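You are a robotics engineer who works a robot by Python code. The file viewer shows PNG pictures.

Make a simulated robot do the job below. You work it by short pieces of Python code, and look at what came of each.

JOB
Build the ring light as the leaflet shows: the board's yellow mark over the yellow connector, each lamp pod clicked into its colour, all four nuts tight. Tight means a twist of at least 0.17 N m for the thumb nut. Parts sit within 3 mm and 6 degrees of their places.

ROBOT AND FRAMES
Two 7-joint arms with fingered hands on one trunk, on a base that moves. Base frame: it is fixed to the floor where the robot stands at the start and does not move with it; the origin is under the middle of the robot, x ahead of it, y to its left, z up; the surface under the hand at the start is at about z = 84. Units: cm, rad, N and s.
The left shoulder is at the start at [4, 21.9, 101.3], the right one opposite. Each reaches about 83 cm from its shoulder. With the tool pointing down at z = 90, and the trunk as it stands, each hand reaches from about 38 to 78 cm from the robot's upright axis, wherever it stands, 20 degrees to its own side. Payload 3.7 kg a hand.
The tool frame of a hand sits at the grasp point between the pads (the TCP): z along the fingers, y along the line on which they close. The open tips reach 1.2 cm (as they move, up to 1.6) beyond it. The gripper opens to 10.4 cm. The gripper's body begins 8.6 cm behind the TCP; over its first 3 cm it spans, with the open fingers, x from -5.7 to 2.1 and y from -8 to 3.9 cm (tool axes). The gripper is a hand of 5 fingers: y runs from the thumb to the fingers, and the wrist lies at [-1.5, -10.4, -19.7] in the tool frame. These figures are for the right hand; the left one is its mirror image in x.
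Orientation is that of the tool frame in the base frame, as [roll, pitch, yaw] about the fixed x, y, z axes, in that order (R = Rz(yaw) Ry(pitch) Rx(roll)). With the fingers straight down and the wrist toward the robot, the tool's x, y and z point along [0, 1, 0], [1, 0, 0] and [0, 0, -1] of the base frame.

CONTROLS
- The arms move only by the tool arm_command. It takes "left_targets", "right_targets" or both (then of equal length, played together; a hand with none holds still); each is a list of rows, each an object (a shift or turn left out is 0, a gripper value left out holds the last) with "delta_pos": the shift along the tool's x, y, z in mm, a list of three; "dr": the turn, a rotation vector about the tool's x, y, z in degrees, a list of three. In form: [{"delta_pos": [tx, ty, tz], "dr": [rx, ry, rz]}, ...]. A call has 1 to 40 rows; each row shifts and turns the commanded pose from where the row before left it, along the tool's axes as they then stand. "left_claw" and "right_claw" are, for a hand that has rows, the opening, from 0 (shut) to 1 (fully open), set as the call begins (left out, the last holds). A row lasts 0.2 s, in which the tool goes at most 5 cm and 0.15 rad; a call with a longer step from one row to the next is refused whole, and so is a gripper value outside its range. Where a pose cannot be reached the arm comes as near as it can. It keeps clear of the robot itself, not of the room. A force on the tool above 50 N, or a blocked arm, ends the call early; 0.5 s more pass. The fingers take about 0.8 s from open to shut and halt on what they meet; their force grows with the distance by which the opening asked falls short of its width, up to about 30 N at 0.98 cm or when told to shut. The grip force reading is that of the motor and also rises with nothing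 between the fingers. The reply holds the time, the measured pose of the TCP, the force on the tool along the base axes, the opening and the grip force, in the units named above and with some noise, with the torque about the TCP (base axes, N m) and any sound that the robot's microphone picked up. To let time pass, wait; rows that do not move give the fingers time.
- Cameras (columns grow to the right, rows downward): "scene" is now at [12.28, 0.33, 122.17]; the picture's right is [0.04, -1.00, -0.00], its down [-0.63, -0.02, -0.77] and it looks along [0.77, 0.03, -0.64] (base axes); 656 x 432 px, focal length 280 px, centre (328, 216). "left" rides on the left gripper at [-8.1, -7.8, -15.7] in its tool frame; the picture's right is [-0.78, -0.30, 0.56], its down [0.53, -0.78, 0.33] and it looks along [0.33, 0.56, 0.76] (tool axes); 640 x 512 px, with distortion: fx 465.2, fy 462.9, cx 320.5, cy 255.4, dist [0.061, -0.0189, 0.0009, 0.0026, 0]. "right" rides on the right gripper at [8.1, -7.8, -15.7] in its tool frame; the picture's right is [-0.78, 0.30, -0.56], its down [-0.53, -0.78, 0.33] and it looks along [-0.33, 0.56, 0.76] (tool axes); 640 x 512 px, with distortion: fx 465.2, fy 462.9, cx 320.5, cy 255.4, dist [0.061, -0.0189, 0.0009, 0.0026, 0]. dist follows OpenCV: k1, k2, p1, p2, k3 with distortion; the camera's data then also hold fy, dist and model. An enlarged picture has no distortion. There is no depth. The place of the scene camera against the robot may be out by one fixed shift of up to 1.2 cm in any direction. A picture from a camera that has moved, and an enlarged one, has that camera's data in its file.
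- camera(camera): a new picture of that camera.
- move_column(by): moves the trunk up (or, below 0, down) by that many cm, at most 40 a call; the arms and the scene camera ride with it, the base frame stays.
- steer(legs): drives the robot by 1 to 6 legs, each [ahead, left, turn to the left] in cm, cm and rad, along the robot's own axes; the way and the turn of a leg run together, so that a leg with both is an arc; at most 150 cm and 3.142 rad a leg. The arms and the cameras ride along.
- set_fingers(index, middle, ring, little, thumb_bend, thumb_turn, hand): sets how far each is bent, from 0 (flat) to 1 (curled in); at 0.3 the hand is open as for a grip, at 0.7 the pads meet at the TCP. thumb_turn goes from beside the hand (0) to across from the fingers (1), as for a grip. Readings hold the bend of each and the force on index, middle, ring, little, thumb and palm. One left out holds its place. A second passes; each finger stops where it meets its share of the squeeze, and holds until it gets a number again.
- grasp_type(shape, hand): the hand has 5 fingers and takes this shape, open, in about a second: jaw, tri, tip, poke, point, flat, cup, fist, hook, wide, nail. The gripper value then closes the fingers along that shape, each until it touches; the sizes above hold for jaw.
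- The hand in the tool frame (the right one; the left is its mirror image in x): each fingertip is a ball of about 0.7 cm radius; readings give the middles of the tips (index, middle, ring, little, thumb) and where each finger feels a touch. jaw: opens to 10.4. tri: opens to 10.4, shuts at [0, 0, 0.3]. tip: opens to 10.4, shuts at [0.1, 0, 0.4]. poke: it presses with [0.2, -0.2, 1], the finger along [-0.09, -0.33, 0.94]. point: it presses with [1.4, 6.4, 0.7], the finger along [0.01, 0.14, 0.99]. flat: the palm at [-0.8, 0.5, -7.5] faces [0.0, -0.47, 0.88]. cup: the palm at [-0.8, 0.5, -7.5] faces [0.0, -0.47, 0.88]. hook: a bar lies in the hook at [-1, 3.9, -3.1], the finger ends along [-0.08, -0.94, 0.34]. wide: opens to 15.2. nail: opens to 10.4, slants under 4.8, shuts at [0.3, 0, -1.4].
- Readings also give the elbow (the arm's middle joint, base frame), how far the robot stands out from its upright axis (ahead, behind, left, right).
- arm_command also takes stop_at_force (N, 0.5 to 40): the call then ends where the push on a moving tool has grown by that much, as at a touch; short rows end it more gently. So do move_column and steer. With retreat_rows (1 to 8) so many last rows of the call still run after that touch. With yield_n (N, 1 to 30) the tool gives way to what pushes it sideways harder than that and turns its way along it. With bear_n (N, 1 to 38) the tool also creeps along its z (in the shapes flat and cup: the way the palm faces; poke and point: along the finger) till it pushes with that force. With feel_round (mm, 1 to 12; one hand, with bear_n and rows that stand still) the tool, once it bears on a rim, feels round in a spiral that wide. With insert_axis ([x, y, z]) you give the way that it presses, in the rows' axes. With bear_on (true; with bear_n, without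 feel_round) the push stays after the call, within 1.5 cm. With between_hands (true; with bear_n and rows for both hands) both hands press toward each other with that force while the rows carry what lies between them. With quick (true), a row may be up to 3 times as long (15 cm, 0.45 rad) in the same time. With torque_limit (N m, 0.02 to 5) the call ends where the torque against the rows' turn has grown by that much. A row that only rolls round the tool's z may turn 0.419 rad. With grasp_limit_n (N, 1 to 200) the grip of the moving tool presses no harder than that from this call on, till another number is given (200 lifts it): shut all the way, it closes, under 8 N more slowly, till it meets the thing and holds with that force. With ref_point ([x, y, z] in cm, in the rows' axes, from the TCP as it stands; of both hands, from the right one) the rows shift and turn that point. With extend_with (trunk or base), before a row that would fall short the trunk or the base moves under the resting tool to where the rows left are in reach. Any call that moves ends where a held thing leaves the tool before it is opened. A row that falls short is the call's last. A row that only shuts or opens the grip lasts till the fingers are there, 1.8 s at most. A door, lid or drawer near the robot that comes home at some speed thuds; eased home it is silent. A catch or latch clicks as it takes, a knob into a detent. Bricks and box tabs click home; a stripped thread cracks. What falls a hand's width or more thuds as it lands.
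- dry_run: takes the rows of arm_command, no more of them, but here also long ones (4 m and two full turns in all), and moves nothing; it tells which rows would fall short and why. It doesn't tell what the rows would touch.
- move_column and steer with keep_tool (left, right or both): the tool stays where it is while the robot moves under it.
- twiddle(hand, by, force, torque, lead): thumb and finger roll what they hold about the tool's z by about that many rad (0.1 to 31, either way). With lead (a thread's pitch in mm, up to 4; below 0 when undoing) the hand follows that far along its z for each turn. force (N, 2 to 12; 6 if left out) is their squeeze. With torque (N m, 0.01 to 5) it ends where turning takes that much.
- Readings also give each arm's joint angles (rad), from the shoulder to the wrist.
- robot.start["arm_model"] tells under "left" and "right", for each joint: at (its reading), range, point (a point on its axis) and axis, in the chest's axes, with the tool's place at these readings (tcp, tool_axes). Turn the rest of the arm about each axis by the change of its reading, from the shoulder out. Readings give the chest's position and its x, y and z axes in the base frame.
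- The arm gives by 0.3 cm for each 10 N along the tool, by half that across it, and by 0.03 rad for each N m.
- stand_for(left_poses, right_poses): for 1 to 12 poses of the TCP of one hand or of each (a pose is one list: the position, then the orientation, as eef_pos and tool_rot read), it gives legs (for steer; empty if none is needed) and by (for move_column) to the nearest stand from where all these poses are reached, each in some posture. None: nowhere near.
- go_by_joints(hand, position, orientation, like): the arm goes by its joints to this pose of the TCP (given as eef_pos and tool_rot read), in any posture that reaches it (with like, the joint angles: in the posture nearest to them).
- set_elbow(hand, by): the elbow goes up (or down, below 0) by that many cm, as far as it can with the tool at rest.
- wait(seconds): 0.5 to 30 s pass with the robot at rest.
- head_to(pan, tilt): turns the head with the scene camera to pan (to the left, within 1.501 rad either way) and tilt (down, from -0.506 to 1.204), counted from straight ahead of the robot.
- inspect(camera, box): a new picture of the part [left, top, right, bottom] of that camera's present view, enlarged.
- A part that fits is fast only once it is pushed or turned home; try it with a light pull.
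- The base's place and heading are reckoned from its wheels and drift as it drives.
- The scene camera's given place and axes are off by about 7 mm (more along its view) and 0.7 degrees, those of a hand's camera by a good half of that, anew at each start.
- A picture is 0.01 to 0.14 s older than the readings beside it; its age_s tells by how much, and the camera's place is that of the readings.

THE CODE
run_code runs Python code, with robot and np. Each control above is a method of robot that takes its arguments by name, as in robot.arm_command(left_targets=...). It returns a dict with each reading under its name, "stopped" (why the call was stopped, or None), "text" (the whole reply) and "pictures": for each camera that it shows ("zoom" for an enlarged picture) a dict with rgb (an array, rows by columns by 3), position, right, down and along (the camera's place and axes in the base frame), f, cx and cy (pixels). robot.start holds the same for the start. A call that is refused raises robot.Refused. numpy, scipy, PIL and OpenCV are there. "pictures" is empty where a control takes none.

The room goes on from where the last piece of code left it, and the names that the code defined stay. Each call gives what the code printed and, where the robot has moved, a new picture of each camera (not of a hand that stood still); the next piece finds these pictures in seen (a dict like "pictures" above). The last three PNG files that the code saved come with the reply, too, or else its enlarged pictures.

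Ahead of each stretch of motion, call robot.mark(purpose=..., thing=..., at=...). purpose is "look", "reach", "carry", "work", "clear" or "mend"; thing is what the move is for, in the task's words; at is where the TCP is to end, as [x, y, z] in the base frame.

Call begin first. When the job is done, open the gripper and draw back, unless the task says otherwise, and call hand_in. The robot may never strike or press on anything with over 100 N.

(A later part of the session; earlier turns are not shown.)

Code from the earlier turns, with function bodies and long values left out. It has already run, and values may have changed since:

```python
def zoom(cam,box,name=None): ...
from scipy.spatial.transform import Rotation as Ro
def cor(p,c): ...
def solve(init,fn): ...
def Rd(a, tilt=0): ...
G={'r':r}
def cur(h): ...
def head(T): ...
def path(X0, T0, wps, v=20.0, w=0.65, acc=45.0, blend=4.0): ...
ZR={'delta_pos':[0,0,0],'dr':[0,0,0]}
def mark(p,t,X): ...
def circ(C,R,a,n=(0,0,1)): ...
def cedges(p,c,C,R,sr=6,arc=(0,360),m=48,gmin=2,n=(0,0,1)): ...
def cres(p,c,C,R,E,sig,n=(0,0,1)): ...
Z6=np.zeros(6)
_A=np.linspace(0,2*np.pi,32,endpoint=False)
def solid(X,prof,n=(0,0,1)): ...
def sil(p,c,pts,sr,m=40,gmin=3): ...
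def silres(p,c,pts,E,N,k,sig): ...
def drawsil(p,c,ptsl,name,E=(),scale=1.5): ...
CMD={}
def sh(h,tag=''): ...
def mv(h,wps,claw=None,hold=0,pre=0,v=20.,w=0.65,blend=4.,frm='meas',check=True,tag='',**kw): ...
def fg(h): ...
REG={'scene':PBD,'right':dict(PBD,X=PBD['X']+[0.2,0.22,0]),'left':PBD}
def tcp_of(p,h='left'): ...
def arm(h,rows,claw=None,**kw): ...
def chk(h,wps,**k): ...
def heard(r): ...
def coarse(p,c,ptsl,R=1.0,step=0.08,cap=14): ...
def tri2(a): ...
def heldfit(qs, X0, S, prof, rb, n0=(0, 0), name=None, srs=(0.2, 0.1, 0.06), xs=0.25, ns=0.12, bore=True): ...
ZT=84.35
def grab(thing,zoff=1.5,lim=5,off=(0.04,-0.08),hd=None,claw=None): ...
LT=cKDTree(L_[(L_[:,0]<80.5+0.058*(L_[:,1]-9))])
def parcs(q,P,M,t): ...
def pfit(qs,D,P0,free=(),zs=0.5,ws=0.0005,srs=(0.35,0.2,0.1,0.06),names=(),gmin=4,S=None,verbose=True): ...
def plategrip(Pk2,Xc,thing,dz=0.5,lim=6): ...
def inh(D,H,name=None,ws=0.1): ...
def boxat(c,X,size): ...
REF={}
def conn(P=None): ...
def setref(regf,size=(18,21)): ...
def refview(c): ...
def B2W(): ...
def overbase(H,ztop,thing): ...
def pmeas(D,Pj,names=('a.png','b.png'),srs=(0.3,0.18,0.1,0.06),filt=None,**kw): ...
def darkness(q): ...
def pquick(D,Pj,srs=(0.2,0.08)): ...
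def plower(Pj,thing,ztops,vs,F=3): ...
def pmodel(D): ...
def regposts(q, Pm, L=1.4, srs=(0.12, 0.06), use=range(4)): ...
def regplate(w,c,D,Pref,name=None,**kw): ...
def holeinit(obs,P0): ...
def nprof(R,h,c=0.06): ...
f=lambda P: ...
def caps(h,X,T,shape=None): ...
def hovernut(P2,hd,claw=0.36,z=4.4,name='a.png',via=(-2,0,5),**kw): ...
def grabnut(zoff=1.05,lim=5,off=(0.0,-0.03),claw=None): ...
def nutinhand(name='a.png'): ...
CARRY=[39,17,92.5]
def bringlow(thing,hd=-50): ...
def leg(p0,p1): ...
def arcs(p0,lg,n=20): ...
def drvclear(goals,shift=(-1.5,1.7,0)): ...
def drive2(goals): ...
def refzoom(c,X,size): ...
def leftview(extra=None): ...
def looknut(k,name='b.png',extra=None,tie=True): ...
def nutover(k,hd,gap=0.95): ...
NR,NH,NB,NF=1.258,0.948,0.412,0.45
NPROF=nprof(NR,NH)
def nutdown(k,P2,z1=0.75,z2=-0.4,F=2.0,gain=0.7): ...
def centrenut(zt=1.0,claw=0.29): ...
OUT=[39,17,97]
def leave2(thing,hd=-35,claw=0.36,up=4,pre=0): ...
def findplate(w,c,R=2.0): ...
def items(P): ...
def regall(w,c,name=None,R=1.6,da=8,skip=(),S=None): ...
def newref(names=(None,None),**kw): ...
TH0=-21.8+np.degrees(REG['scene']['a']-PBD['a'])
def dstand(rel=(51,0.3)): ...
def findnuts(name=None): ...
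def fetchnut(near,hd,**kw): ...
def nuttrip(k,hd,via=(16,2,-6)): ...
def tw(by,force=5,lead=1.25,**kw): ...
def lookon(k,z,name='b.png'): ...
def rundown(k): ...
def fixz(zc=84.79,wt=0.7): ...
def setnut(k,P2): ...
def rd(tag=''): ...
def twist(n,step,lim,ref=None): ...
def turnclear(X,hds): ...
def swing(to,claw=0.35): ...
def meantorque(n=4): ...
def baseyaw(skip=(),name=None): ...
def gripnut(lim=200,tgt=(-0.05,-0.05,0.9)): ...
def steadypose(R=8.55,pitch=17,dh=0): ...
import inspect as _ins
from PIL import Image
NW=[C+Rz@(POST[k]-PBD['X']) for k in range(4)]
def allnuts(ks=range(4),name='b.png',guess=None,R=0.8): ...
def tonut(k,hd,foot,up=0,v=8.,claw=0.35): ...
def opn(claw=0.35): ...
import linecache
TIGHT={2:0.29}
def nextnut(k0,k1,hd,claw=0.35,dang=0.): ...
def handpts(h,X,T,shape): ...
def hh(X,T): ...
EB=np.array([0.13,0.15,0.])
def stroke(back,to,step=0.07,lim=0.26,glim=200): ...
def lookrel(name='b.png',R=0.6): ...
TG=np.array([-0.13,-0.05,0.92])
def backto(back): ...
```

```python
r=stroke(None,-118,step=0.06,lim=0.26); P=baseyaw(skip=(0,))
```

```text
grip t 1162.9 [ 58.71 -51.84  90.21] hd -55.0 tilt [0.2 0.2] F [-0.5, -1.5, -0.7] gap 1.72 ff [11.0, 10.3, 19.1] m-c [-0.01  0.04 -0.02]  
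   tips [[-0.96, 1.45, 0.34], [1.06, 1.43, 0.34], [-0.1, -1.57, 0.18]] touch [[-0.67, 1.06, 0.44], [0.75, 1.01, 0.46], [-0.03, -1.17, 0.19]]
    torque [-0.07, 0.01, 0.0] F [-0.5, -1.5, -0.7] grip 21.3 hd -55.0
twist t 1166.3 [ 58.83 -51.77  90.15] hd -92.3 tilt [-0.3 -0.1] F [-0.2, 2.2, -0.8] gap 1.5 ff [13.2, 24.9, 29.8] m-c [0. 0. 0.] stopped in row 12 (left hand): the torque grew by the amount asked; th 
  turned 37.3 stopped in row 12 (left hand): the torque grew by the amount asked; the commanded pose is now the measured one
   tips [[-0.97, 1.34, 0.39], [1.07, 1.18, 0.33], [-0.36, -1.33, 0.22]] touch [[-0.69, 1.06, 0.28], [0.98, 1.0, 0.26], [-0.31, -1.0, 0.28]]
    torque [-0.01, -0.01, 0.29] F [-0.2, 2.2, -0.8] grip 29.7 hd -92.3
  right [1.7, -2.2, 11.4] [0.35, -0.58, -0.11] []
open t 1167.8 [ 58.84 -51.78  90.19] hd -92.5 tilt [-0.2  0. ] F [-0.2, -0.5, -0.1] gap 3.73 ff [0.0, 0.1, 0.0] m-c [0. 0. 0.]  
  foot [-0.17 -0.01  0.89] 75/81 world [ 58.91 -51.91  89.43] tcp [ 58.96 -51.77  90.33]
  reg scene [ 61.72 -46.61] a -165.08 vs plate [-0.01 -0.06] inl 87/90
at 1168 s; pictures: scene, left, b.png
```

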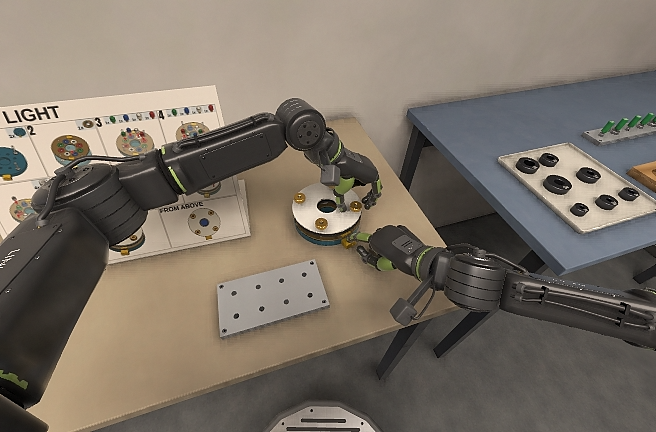

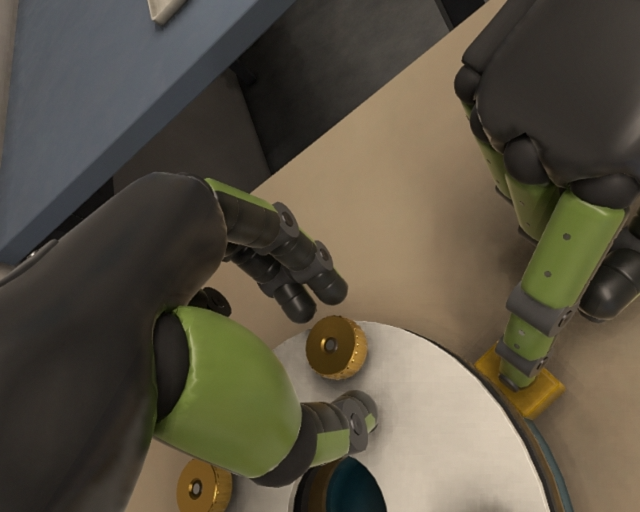

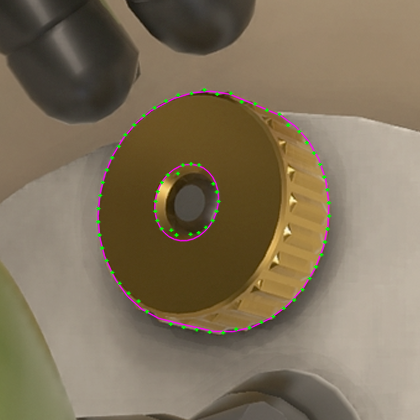

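```python
TIGHT[0]=0.29
def nextnut(k0,k1,hd,claw=0.35,dang=0.):
    X,T=CMD['left']; N0=X+T@(G['foot']+EB); N1=N0+Ro.from_euler('z',dang,degrees=True).as_matrix()@(NW[k1]-NW[k0]); N1[2]=N0[2]
    T1=Rd(hd); X1=N1-T1@(TG+EB); mark('reach','thumb nut',X1)
    wps=[(X+[0,0,2.8],T,8,1.0),(X1+[0,0,2.8],T1,14,1.0),(X1,T1,4)]
    print(chk('left',wps),min(hh(a,b) for a,b in path(X,T,wps))); r=mv('left',wps,claw=claw,frm='cmd',tag='to nut %d'%k1,hold=1,w=0.72); G['foot']=TG.copy(); return r
nextnut(0,3,-20,dang=-0.3); lookrel()
```

```text
[10.5  9.8  7.5 19.8] 4.630634543603147
to nut 3 t 1171.4 [ 56.48 -43.36  90.15] hd -20.0 tilt [ 0.  -0.2] F [-0.1, 0.1, 0.0] gap 3.72 ff [0.0, 0.1, 0.0] m-c [ 0.01  0.02 -0.05]  
  foot [-0.14  0.04  0.83] 76/83 world [ 56.41 -43.45  89.41] tcp [ 56.23 -43.38  90.24]
at 1171 s; pictures: scene, left, b.png
```

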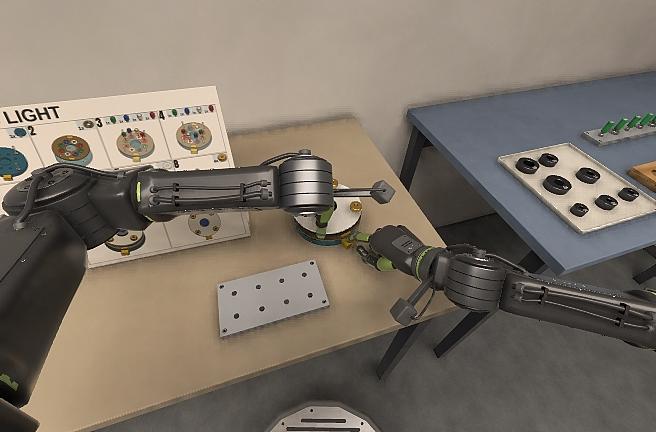

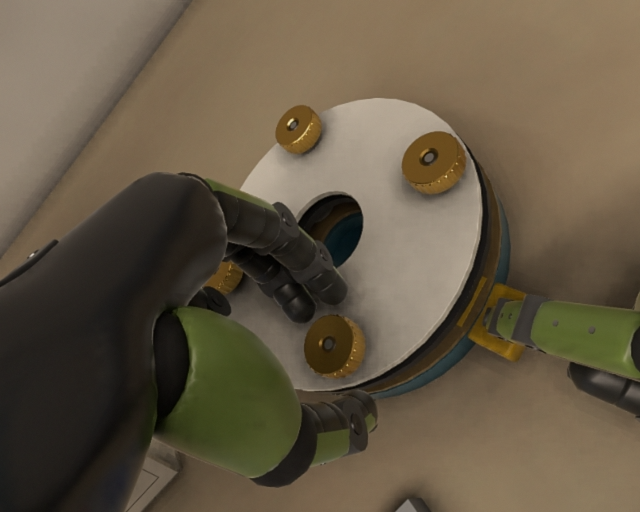

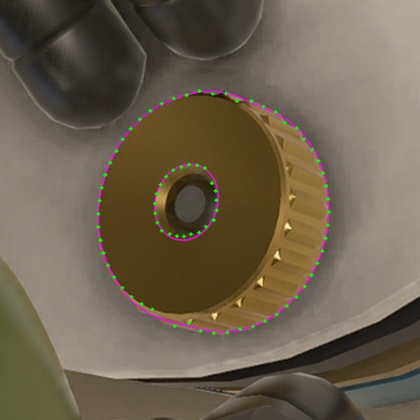

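```python
def gripnut(lim=200,tgt=None):
    X,T=CMD['left']; d=G['foot']-TG; mark('work','thumb nut',X+T@d)
    if np.linalg.norm(d)>0.22: mv('left',[(X+T@d,T,2)],frm='cmd',check=False,tag='centre'); d=d*0
    r=arm('left',[{'delta_pos':[float(a*10) for a in d]},ZR],claw=0.0,grasp_limit_n=lim); G['foot']=TG.copy(); sh('left','grip'); fg('left'); rd(); return r
r=stroke(None,-112,step=0.065,lim=0.26); P=baseyaw(skip=(3,))
```

```text
grip t 1172.3 [ 56.48 -43.54  90.35] hd -20.0 tilt [ 0.  -0.2] F [0.2, 0.3, -0.2] gap 1.99 ff [0.5, 0.8, 1.1] m-c [-0.05 -0.08  0.05]  
   tips [[-0.92, 1.67, 0.46], [0.89, 1.81, 0.43], [0.08, -1.78, 0.28]] touch [[-0.4, 1.31, 0.37], [0.67, 1.26, 0.35], [-0.03, -1.05, 0.33]]
    torque [0.02, 0.01, -0.01] F [0.2, 0.3, -0.2] grip 0.0 hd -20.0
bad grip
  reg scene [ 61.75 -46.59] a -165.14 vs plate [-0.01 -0.04] inl 73/83
at 1172 s; pictures: scene, right, left, 1454_zoom.png
```

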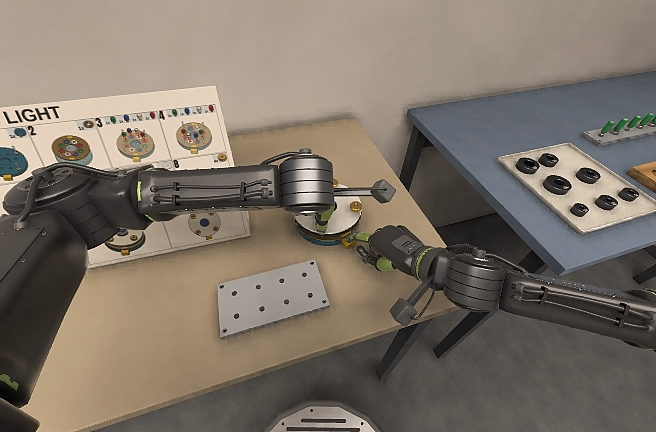

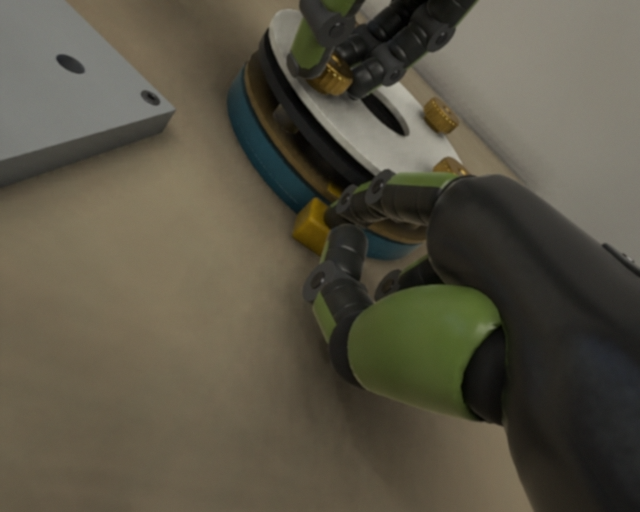

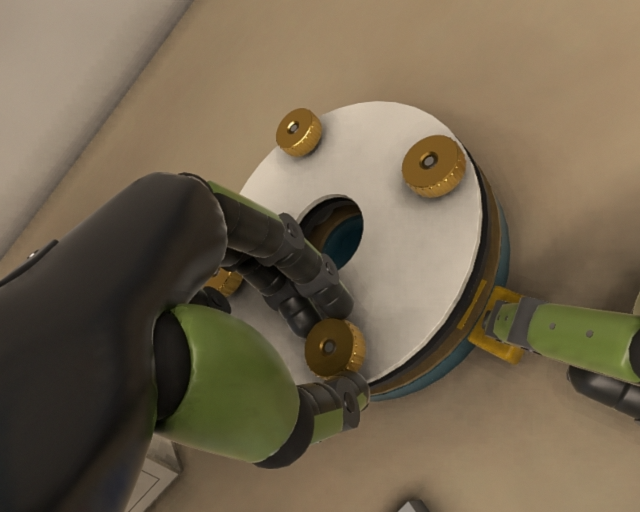

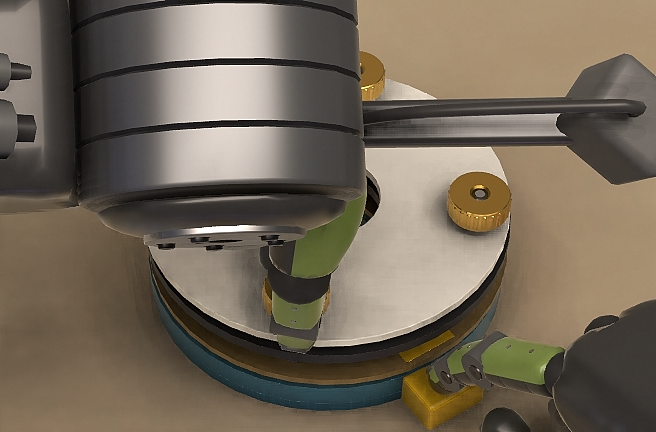

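```python
r=arm('left',[ZR]*2); sh('left','grip'); fg('left'); rd(); ff=r['left_finger forces']
def finish(to,step=0.065,lim=0.26):
    n=min(40,int(np.radians(head(cur('left')[1])-to)/step)); f=G['foot']+EB
    r=twist(n,step,lim,ref=[float(f[0]),float(f[1]),0.]); print('  right',r['right_wrist_force'],r['right_ft_torque'],heard(r))
    opn(); lookrel(); return r
if min(ff[0],ff[1],ff[4])>3: r=finish(-112)
P=baseyaw(skip=(3,))
```

```text
grip t 1173.2 [ 56.43 -43.52  90.3 ] hd -20.2 tilt [ 0.  -0.2] F [-2.3, 0.3, 0.1] gap 1.6 ff [14.3, 14.5, 27.1] m-c [-0.1  -0.06 -0.  ]  
   tips [[-0.78, 1.5, 0.36], [0.9, 1.56, 0.23], [0.0, -1.51, 0.29]] touch [[-0.57, 1.2, 0.26], [0.72, 1.21, 0.36], [-0.04, -0.98, 0.23]]
    torque [0.03, 0.0, -0.01] F [-2.3, 0.3, 0.1] grip 29.9 hd -20.2
twist t 1178.5 [ 56.68 -43.29  90.29] hd -109.3 tilt [-0.1 -0.3] F [0.2, 2.6, -0.5] gap 1.53 ff [15.1, 16.9, 27.9] m-c [0. 0. 0.]  
  turned 89.1 None
   tips [[-0.76, 1.44, 0.41], [0.89, 1.49, 0.27], [-0.22, -1.58, 0.25]] touch [[-0.66, 1.21, 0.45], [0.64, 1.16, 0.61], [-0.09, -1.02, 0.35]]
    torque [0.0, 0.03, 0.18] F [0.2, 2.6, -0.5] grip 30.3 hd -109.3
  right [0.2, -1.9, 12.9] [0.37, -0.66, -0.08] []
open t 1180.7 [ 56.69 -43.28  90.23] hd -109.4 tilt [-0.2 -0.3] F [0.9, -1.0, 0.2] gap 3.67 ff [0.0, 0.0, 0.1] m-c [0. 0. 0.]  
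  foot [-0.18 -0.06  0.91] 77/83 world [ 56.61 -43.34  89.29] tcp [ 56.7  -43.27  90.2 ]
  reg scene [ 61.7  -46.57] a -164.71 vs plate [-0.05 -0.02] inl 47/58
at 1181 s; pictures: scene, left, b.png
```

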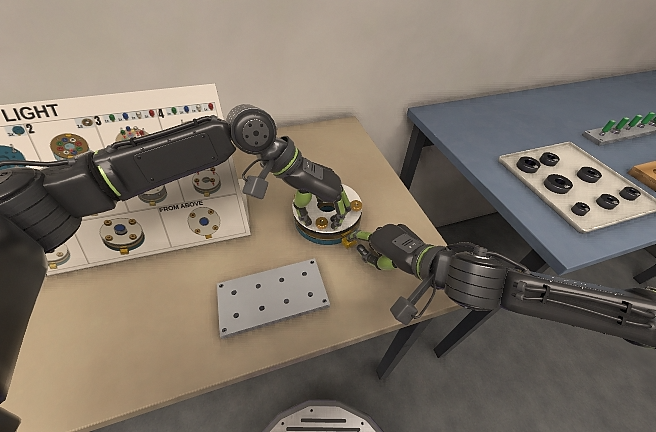

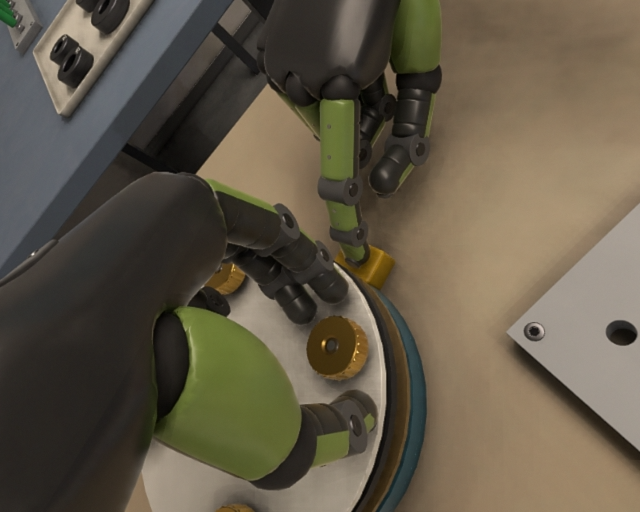

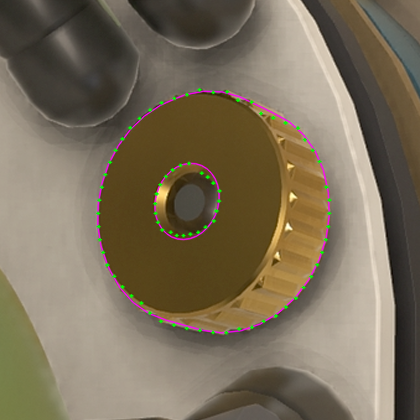

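```python
def gripnut(lim=200,tgt=None):
    X,T=CMD['left']; d=G['foot']-TG; mark('work','thumb nut',X+T@d)
    if np.linalg.norm(d)>0.15: mv('left',[(X+T@d,T,2)],frm='cmd',check=False,tag='centre'); G['foot']=TG.copy()
    r=arm('left',[ZR]*2,claw=0.0,grasp_limit_n=lim); sh('left','grip'); fg('left'); rd(); return r
r=stroke(-85,-130,step=0.06,lim=0.26); P=baseyaw(skip=(3,))
```

```text
back t 1182.2 [ 56.57 -43.37  90.22] hd -84.8 tilt [ 0.2 -0.2] F [0.4, -0.1, 0.3] gap 3.63 ff [0.0, 0.0, 0.0] m-c [-0.02 -0.08 -0.01]  
  foot [-0.12 -0.05  0.96] 73/81 world [ 56.54 -43.42  89.3 ] tcp [ 56.51 -43.32  90.26]
grip t 1183.9 [ 56.54 -43.37  90.25] hd -85.0 tilt [ 0.2 -0.2] F [-0.9, -2.4, 0.2] gap 1.33 ff [16.5, 16.8, 27.6] m-c [-0.05 -0.08  0.02]  
   tips [[-0.66, 1.36, 0.45], [0.59, 1.47, 0.3], [-0.15, -1.66, 0.33]] touch [[-0.6, 1.05, 0.33], [0.55, 1.2, 0.27], [0.01, -1.08, 0.28]]
    torque [-0.03, -0.02, 0.01] F [-0.9, -2.4, 0.2] grip 29.9 hd -85.0
twist t 1187.4 [ 56.07 -43.63  90.23] hd -130.1 tilt [0.  0.1] F [-12.3, -5.1, 0.3] gap 0.41 ff [0.1, 9.7, 28.6] m-c [0. 0. 0.]  
  turned 45.1 None
   tips [[-0.64, 0.87, 0.38], [1.25, 0.49, 0.16], [-0.76, 0.38, -0.28]] touch [None, [0.96, 0.11, 0.16], [-0.52, 0.2, 0.15]]
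    torque [0.01, 0.06, -0.05] F [-12.3, -5.1, 0.3] grip 30.0 hd -130.1
  right [2.7, 2.3, 13.6] [0.35, -0.66, 0.01] []
open t 1190.5 [ 56.11 -43.55  90.23] hd -129.7 tilt [0.1 0.2] F [0.5, 1.3, 0.5] gap 3.75 ff [0.0, 0.0, 1.2] m-c [0. 0. 0.]  
  foot [ 0.54 -1.08  0.91] 59/60 world [ 57.31 -43.27  89.3 ] tcp [ 56.2  -43.56  90.21]
  reg scene [ 62.18 -46.72] a -168.09 vs plate [-0.04 -0.05] inl 47/54
at 1190 s; pictures: scene, left, a.png, b.png
```

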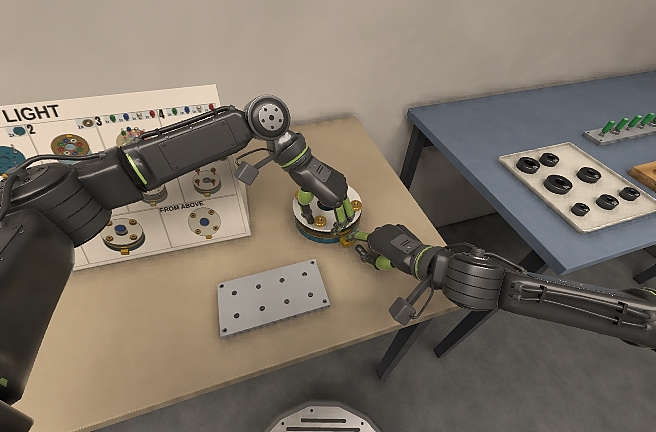

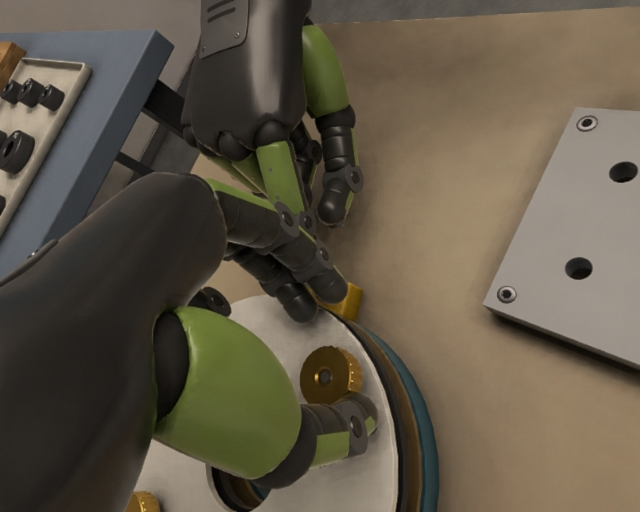

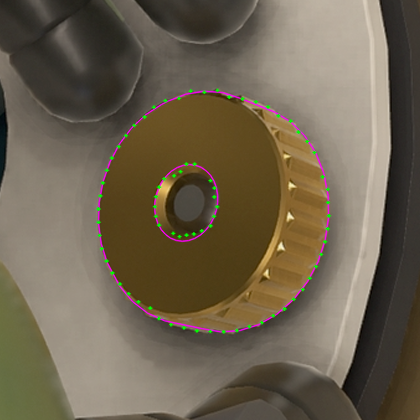

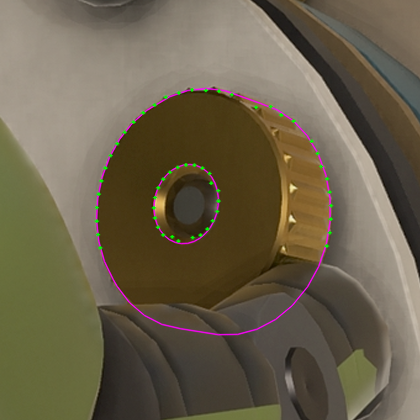

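```python
mark('mend','thumb nut',[57.3,-43.3,90.2])
X,T=CMD['left']; N=X+T@(G['foot']+EB); T1=Rd(-50); X1=N-T1@(TG+EB); Tm=Rd(-122)
mv('left',[(N-Tm@(TG+EB)+(X-X1)*0.25,Tm,3,0.3),(X1,T1,4)],w=0.72,frm='cmd',tag='back',hold=1); G['foot']=TG.copy(); lookrel('a.png'); print(G['r']['right_wrist_force'],G['r']['right_touch'])
zoom('left',[380,230,640,440],'b.png')
```

```text
back t 1193.5 [ 57.64 -42.88  90.32] hd -49.7 tilt [ 0.2 -0.3] F [-0.3, -0.2, 1.1] gap 3.7 ff [0.1, 0.0, 0.1] m-c [0.34 0.21 0.05]  
  foot [-0.66 -0.16  1.02] 72/80 world [ 57.24 -43.26  89.36] tcp [ 57.65 -42.92  90.38]
[2.6, 0.6, 14.8] [[1.39, 6.13, 0.4], None, None, None, None]
at 1194 s; pictures: scene, right, left, a.png, b.png
```

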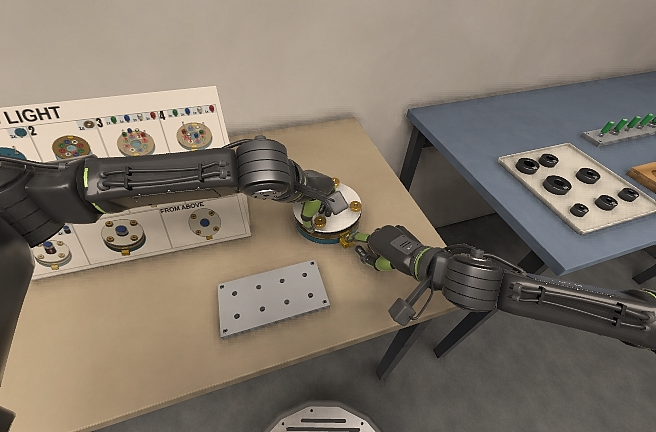

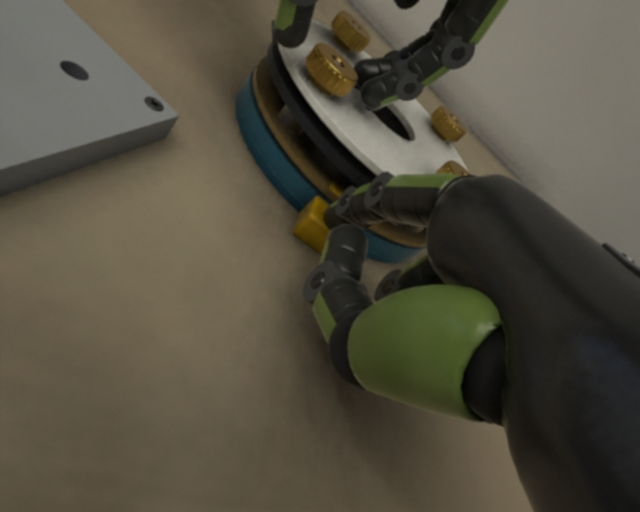

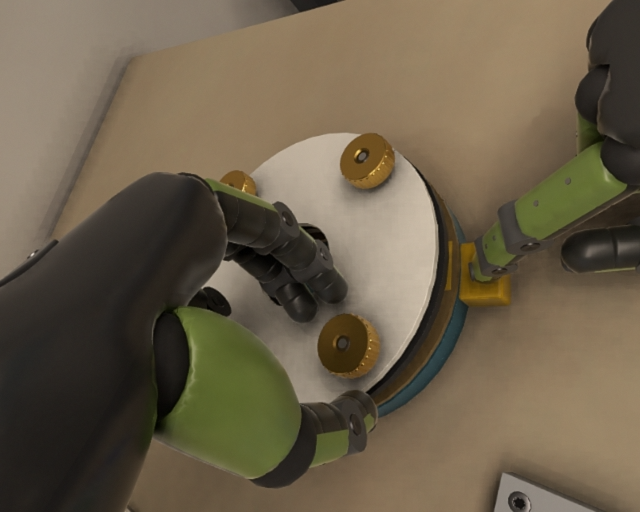

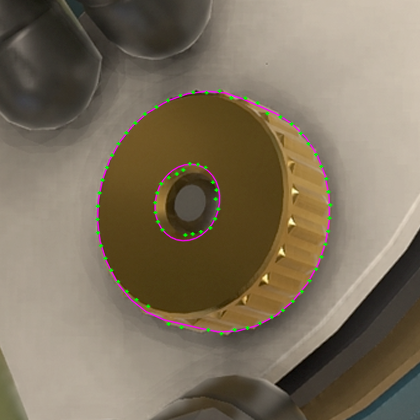

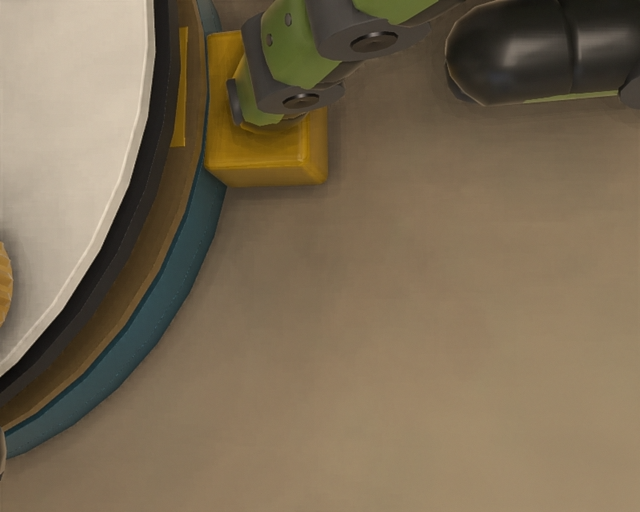

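```python
TG=np.array([-0.15,-0.02,0.92])
X,T=CMD['left']; d=G['foot']-TG; mark('work','thumb nut',X+T@d)
mv('left',[(X+T@d,T,2)],frm='cmd',check=False,tag='centre',hold=1); G['foot']=TG.copy(); lookrel('a.png')
def goodgrip():
    r=G['r']; ft=np.array(r['left_fingertips']); ff=r['left_finger forces']; sp=ft[1,0]-ft[0,0]; c=(ft[1,0]+ft[0,0])/2
    print('  spread %.2f centre %.2f'%(sp,c)); return min(ff[0],ff[1],ff[4])>3 and sp>1.5 and c<0.16
r=gripnut()
if goodgrip(): r=finish(-112,step=0.06)
else: opn()
P=baseyaw(skip=(3,))
```

```text
centre t 1194.3 [ 57.2  -43.27  90.19] hd -49.8 tilt [ 0.2 -0.3] F [-0.1, -0.4, -0.3] gap 3.7 ff [0.1, 0.1, 0.1] m-c [0.27 0.03 0.02]  
  foot [-0.13 -0.17  0.88] 76/83 world [ 57.11 -43.33  89.38] tcp [ 57.11 -43.34  90.26]
centre t 1194.9 [ 57.2  -42.97  90.24] hd -49.8 tilt [ 0.2 -0.4] F [0.2, 0.6, 0.4] gap 3.7 ff [0.0, 0.0, 0.1] m-c [0.24 0.15 0.02]  
grip t 1196.6 [ 57.21 -42.97  90.2 ] hd -50.0 tilt [ 0.3 -0.1] F [0.7, -1.0, 0.3] gap 1.71 ff [10.3, 10.4, 18.5] m-c [ 0.18  0.1  -0.01]  
   tips [[-0.96, 1.56, 0.43], [0.76, 1.59, 0.31], [-0.02, -1.45, 0.25]] touch [[-0.59, 1.23, 0.34], [0.63, 1.19, 0.36], [-0.12, -0.95, 0.23]]
    torque [-0.03, -0.02, -0.03] F [0.7, -1.0, 0.3] grip 21.4 hd -50.0
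  spread 1.72 centre -0.10
twist t 1201.8 [ 57.23 -42.95  90.19] hd -99.3 tilt [-0.1 -0.2] F [-1.4, 0.4, -0.3] gap 1.57 ff [14.3, 20.1, 28.6] m-c [0. 0. 0.] stopped in row 16 (left hand): the torque grew by the amount asked; th 
  turned 49.3 stopped in row 16 (left hand): the torque grew by the amount asked; the commanded pose is now the measured one
   tips [[-0.7, 1.51, 0.38], [0.92, 1.45, 0.32], [0.1, -1.42, 0.19]] touch [[-0.47, 1.18, 0.44], [0.74, 1.25, 0.29], [0.22, -1.01, 0.15]]
    torque [-0.05, -0.01, 0.26] F [-1.4, 0.4, -0.3] grip 29.6 hd -99.3
  right [2.8, 0.6, 12.9] [0.34, -0.63, -0.05] []
open t 1203.3 [ 57.21 -42.96  90.23] hd -99.9 tilt [-0.2 -0.2] F [0.3, 0.4, -0.1] gap 3.7 ff [0.0, 0.0, 0.0] m-c [0. 0. 0.]  
  foot [0.01 0.01 0.95] 75/83 world [ 57.28 -43.22  89.42] tcp [ 57.17 -43.03  90.37]
  reg scene [ 62.17 -46.71] a -168.09 vs plate [-0.03 -0.05] inl 60/69
at 1203 s; pictures: scene, left, a.png, b.png
```

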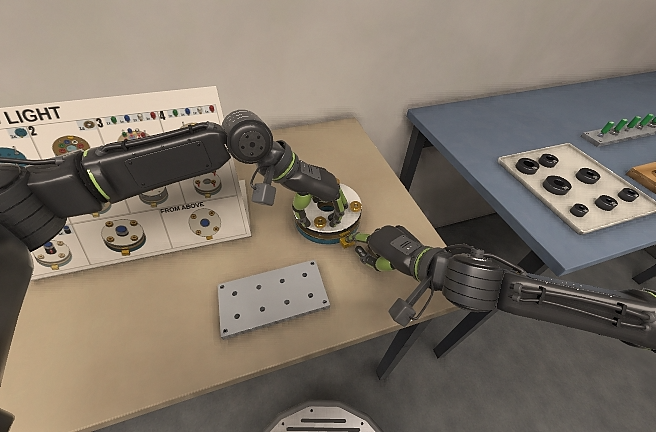

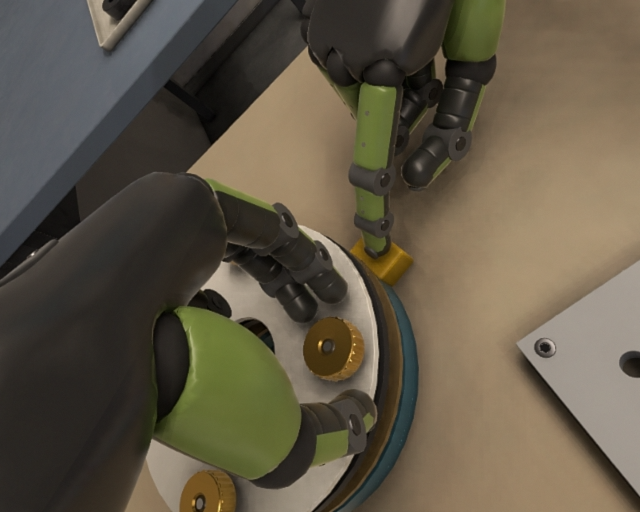

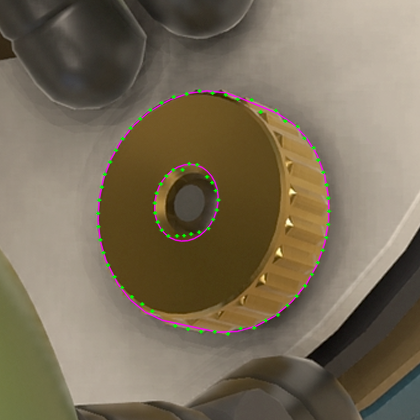

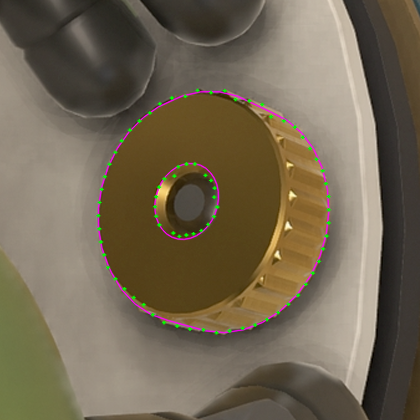

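```python
TIGHT[3]=0.26
kp=G['knobpics']; print(type(kp),len(kp))
for i,p in enumerate(kp if isinstance(kp,(list,tuple)) else kp.values()):
    pp=p[0] if isinstance(p,tuple) else p
    print(i,pp['rgb'].shape,np.round(pp['position'],1),pp['f'], p[1] if isinstance(p,tuple) else ''); 
    if i<3: Image.fromarray(pp['rgb']).save('abc'[i]+'.png')
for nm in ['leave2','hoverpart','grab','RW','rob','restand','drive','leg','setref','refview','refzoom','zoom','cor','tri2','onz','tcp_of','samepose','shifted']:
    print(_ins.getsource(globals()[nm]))
print(OUT,CARRY,TH0)
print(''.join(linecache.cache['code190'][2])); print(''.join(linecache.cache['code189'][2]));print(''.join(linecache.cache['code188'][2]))
```

```text
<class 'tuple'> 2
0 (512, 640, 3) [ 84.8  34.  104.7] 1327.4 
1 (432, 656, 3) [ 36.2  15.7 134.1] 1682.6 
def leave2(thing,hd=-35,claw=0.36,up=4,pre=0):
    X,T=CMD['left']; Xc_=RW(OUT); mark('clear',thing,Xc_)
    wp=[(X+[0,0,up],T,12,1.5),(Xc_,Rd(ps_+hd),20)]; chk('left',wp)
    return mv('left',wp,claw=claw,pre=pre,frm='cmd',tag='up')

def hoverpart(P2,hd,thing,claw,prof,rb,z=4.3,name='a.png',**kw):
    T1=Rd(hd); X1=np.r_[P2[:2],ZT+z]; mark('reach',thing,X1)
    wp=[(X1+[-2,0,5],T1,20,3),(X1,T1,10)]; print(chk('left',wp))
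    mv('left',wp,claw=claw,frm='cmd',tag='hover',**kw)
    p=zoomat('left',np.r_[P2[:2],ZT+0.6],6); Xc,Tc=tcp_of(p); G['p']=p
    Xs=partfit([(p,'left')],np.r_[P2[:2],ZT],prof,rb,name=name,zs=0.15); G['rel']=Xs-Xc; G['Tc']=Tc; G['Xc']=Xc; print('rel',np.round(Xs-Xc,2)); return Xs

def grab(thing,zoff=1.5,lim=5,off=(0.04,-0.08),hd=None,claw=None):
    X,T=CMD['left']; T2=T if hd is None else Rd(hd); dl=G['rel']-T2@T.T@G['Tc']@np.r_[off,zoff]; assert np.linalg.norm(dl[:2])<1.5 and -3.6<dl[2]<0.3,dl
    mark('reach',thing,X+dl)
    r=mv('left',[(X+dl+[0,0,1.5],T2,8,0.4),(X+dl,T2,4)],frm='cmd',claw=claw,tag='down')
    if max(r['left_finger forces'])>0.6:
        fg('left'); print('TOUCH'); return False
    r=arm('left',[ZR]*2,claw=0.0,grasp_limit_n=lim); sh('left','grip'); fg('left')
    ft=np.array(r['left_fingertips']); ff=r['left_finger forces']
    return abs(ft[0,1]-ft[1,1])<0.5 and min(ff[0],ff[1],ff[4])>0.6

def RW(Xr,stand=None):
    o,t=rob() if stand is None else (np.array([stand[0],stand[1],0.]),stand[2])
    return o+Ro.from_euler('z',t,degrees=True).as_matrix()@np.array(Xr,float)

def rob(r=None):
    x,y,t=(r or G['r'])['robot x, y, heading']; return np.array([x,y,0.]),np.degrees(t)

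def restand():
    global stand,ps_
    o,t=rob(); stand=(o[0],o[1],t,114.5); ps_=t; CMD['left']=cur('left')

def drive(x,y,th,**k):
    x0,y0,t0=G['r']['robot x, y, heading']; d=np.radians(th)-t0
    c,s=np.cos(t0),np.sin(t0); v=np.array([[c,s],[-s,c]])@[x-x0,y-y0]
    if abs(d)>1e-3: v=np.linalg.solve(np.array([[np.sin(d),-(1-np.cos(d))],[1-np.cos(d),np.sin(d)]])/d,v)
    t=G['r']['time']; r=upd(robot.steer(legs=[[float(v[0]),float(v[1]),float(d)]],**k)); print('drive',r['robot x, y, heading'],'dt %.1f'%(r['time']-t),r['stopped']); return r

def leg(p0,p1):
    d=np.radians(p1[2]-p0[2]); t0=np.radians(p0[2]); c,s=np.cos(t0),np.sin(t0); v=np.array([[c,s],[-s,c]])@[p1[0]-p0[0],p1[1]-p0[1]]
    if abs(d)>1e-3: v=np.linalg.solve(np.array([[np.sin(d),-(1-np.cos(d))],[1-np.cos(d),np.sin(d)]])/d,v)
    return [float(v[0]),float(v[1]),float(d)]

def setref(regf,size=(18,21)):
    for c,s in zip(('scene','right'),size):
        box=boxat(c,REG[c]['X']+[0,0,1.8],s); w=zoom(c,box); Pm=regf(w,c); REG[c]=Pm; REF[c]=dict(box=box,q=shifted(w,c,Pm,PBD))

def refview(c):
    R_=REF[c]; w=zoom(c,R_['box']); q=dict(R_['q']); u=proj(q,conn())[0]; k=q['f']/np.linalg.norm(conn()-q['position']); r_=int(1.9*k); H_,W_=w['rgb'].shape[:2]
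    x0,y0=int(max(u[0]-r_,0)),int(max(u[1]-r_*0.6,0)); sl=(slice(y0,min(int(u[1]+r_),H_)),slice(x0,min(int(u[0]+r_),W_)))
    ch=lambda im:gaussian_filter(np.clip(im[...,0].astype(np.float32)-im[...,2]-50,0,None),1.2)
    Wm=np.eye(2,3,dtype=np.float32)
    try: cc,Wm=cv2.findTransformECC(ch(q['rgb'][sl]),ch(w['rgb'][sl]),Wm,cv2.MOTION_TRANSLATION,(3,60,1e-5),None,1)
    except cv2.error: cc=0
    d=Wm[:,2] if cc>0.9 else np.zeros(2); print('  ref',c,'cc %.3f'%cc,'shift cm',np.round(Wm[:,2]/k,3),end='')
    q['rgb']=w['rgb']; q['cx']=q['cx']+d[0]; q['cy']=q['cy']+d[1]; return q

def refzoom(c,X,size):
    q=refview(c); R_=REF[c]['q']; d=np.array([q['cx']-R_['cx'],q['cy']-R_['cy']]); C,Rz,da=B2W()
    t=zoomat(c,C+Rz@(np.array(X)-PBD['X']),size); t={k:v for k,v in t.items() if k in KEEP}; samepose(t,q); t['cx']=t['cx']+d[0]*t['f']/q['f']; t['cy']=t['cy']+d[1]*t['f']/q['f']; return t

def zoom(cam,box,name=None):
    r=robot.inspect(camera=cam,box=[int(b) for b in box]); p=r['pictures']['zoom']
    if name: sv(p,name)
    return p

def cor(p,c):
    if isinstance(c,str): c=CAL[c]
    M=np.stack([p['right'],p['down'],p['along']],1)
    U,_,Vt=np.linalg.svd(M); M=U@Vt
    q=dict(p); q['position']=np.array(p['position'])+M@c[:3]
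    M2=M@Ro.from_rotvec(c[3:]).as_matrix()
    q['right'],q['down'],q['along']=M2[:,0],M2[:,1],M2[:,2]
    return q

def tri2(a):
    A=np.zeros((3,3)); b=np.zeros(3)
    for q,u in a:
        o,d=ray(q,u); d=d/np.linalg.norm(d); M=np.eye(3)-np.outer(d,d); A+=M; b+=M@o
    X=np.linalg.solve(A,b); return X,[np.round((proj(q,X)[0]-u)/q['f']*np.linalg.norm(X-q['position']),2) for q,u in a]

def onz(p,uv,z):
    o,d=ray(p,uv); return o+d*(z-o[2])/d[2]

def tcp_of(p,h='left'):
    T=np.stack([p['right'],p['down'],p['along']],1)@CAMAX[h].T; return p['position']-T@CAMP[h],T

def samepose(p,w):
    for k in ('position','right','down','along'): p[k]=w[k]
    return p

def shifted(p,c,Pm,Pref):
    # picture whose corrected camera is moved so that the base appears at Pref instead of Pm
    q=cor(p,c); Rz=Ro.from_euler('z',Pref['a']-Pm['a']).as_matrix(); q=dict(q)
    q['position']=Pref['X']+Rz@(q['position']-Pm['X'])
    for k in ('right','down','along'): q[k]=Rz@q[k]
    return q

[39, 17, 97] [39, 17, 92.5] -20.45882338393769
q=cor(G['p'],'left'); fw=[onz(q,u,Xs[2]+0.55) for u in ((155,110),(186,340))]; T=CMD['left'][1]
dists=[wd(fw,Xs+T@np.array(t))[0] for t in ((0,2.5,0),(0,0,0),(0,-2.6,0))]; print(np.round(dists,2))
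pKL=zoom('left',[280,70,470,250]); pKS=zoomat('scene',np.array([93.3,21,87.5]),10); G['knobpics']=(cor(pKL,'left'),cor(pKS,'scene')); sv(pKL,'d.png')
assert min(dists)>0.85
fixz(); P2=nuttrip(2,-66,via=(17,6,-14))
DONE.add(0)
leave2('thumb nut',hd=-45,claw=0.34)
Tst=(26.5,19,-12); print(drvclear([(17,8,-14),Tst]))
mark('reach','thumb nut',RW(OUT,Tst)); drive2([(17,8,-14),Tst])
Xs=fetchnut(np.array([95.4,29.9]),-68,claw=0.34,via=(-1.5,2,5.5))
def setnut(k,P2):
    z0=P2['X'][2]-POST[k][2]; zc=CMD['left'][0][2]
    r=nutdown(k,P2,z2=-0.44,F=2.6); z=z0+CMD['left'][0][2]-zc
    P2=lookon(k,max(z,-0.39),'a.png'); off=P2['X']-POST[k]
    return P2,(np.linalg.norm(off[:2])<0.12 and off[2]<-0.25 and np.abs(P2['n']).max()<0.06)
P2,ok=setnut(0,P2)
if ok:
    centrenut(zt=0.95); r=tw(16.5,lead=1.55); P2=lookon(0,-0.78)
at 1203 s; pictures: a.png, b.png
```

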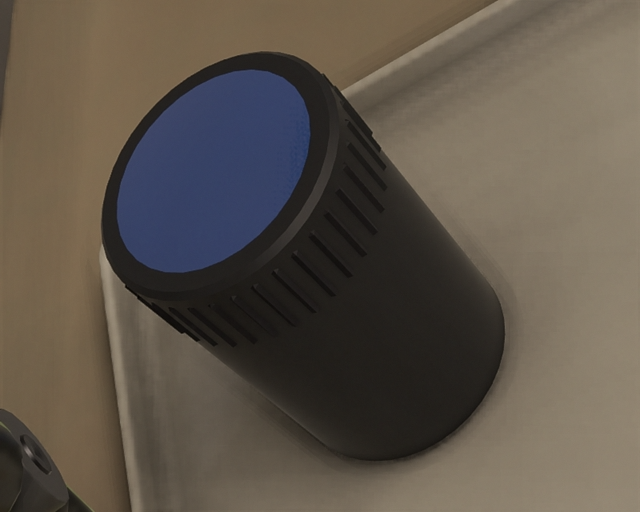

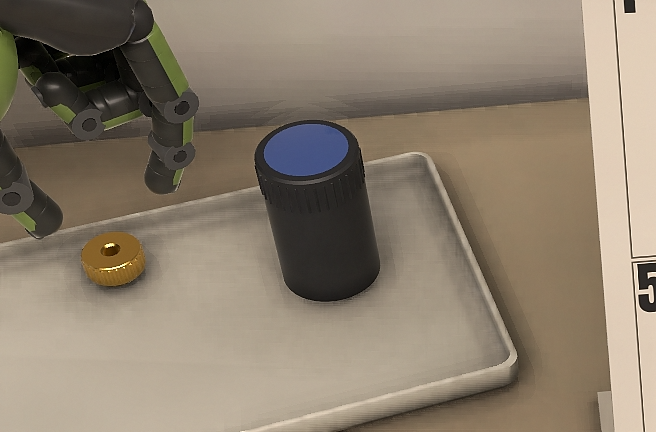

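```python
qa,qb=G['knobpics']
Xt,e=tri2([(qa,(213,171)),(qb,(306,149))]); print(Xt,e, ZT)
from scipy.optimize import least_squares
def kprof(R,H): return [(R-0.08,0),(R,0.08),(R,H-1.75),(R+0.04,H-1.7),(R+0.04,H-0.3),(R-0.02,H-0.15),(R-0.15,H)]
P=dict(X=np.r_[Xt[:2],Xt[2]-6.6],R=2.05,H=6.6,rb=1.65,d=np.zeros(3))
for sr in (0.3,0.15,0.08):
    ob=[]
    for q,d in ((qa,0*P['d']),(qb,P['d'])):
        E,N,k=sil(q,Z6,solid(P['X']+d,kprof(P['R'],P['H'])),sr,m=70,gmin=1.5); Eb=cedges(q,Z6,P['X']+d+[0,0,P['H']],P['rb'],sr=max(2,sr*k),m=30); ob.append((q,E,N,k,Eb))
    P,sd,s=solve(P,lambda P:[silres(q,Z6,solid(P['X']+P['d']*i,kprof(P['R'],P['H'])),E,N,k,max(0.02,sr/4)) for i,(q,E,N,k,Eb) in enumerate(ob)]+[cres(q,Z6,P['X']+P['d']*i+[0,0,P['H']],P['rb'],Eb,max(0.02,sr/4)) for i,(q,E,N,k,Eb) in enumerate(ob)]+[P['d']/0.3])
print(P,sd,(np.abs(s.fun)<1.3).mean())
for i,(q,E,N,k,Eb) in enumerate(ob): drawsil(q,Z6,[solid(P['X']+P['d']*i,kprof(P['R'],P['H'])),circ(P['X']+P['d']*i+[0,0,P['H']],P['rb'],_A)],'ab'[i]+'.png',np.r_[E,Eb])
KN=P
```

```text
[93.601 21.392 90.919] [array([-0., -0.]), array([-0.,  0.])] 84.35
{'X': array([93.574, 21.476, 84.468]), 'R': np.float64(2.105816821726783), 'H': np.float64(6.598813994732149), 'rb': np.float64(1.7016406835187334), 'd': array([ 0.148, -0.075, -0.253])} {'X': array([0.046, 0.065, 0.103]), 'R': np.float64(0.011029877470433496), 'H': np.float64(0.033402302379048794), 'rb': np.float64(0.00905678764950784), 'd': array([0.242, 0.093, 0.148])} 0.8866995073891626
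at 1203 s; pictures: a.png, b.png
```

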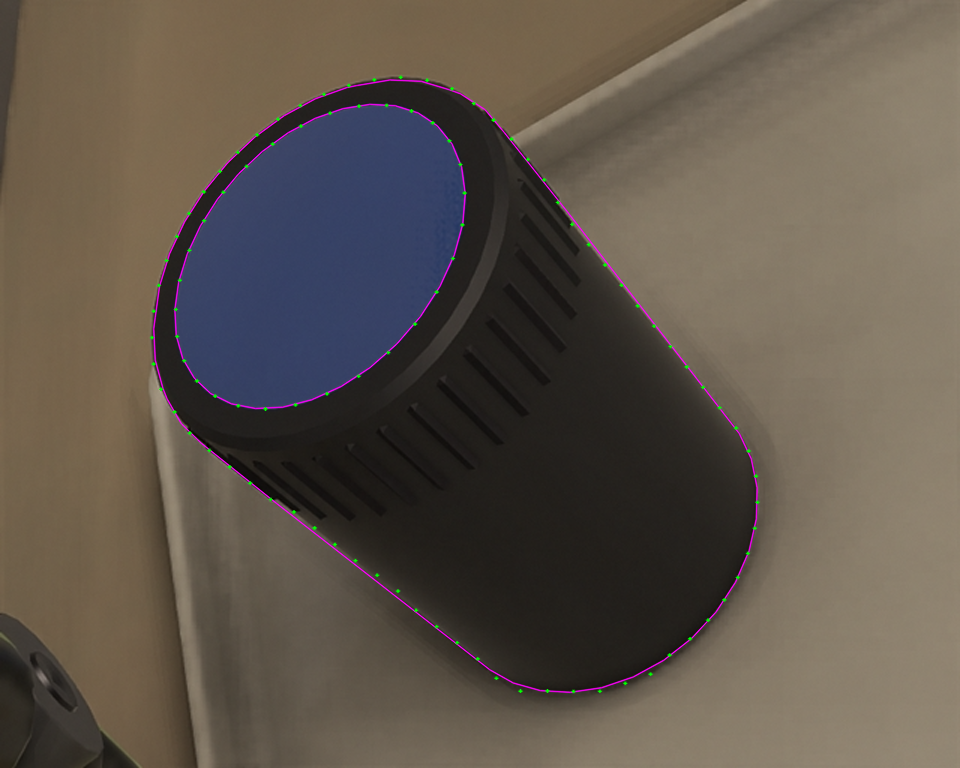

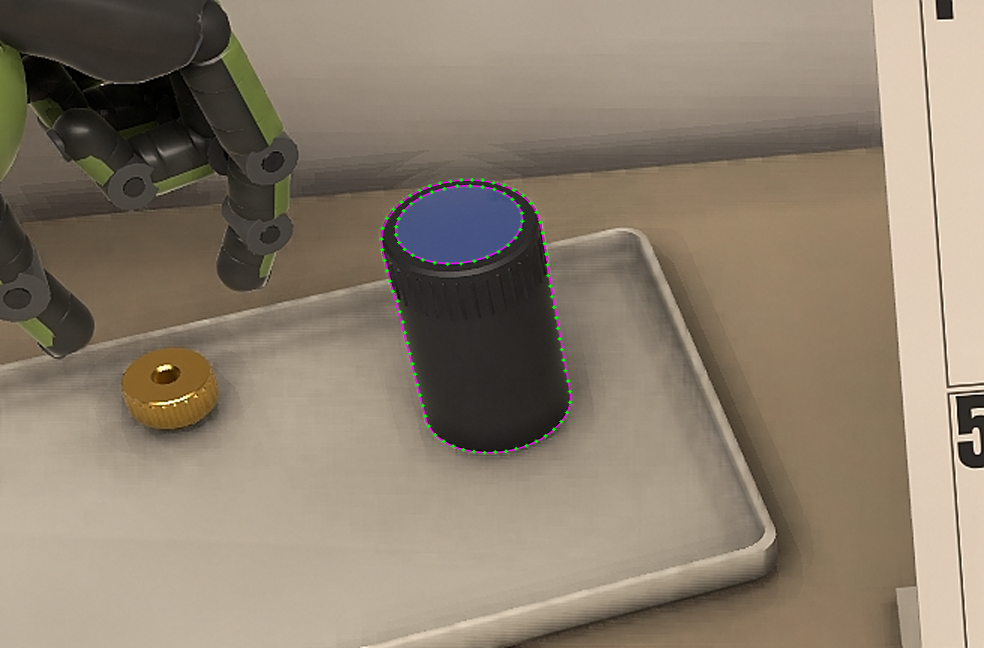

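```python
print(REF['right']['box'],REF['scene']['box'],REG)
print(LT.data.min(0),LT.data.max(0))
```

```text
[174, 1, 434, 209] [266, 169, 389, 250] {'scene': {'X': array([ 61.504, -46.356,  86.31 ]), 'a': np.float64(-2.8768690049160197), 'w': array([0., 0.])}, 'right': {'X': array([ 61.627, -46.263,  86.31 ]), 'a': np.float64(-2.8762940910387544), 'w': array([0., 0.])}, 'left': {'X': array([ 59.575, -46.554,  86.31 ]), 'a': np.float64(-2.6321276351892466)}}
[ 61.5   -33.229  84.3  ] [ 80.394  10.1   110.4  ]
at 1203 s; pictures: none, as the robot has not moved
```

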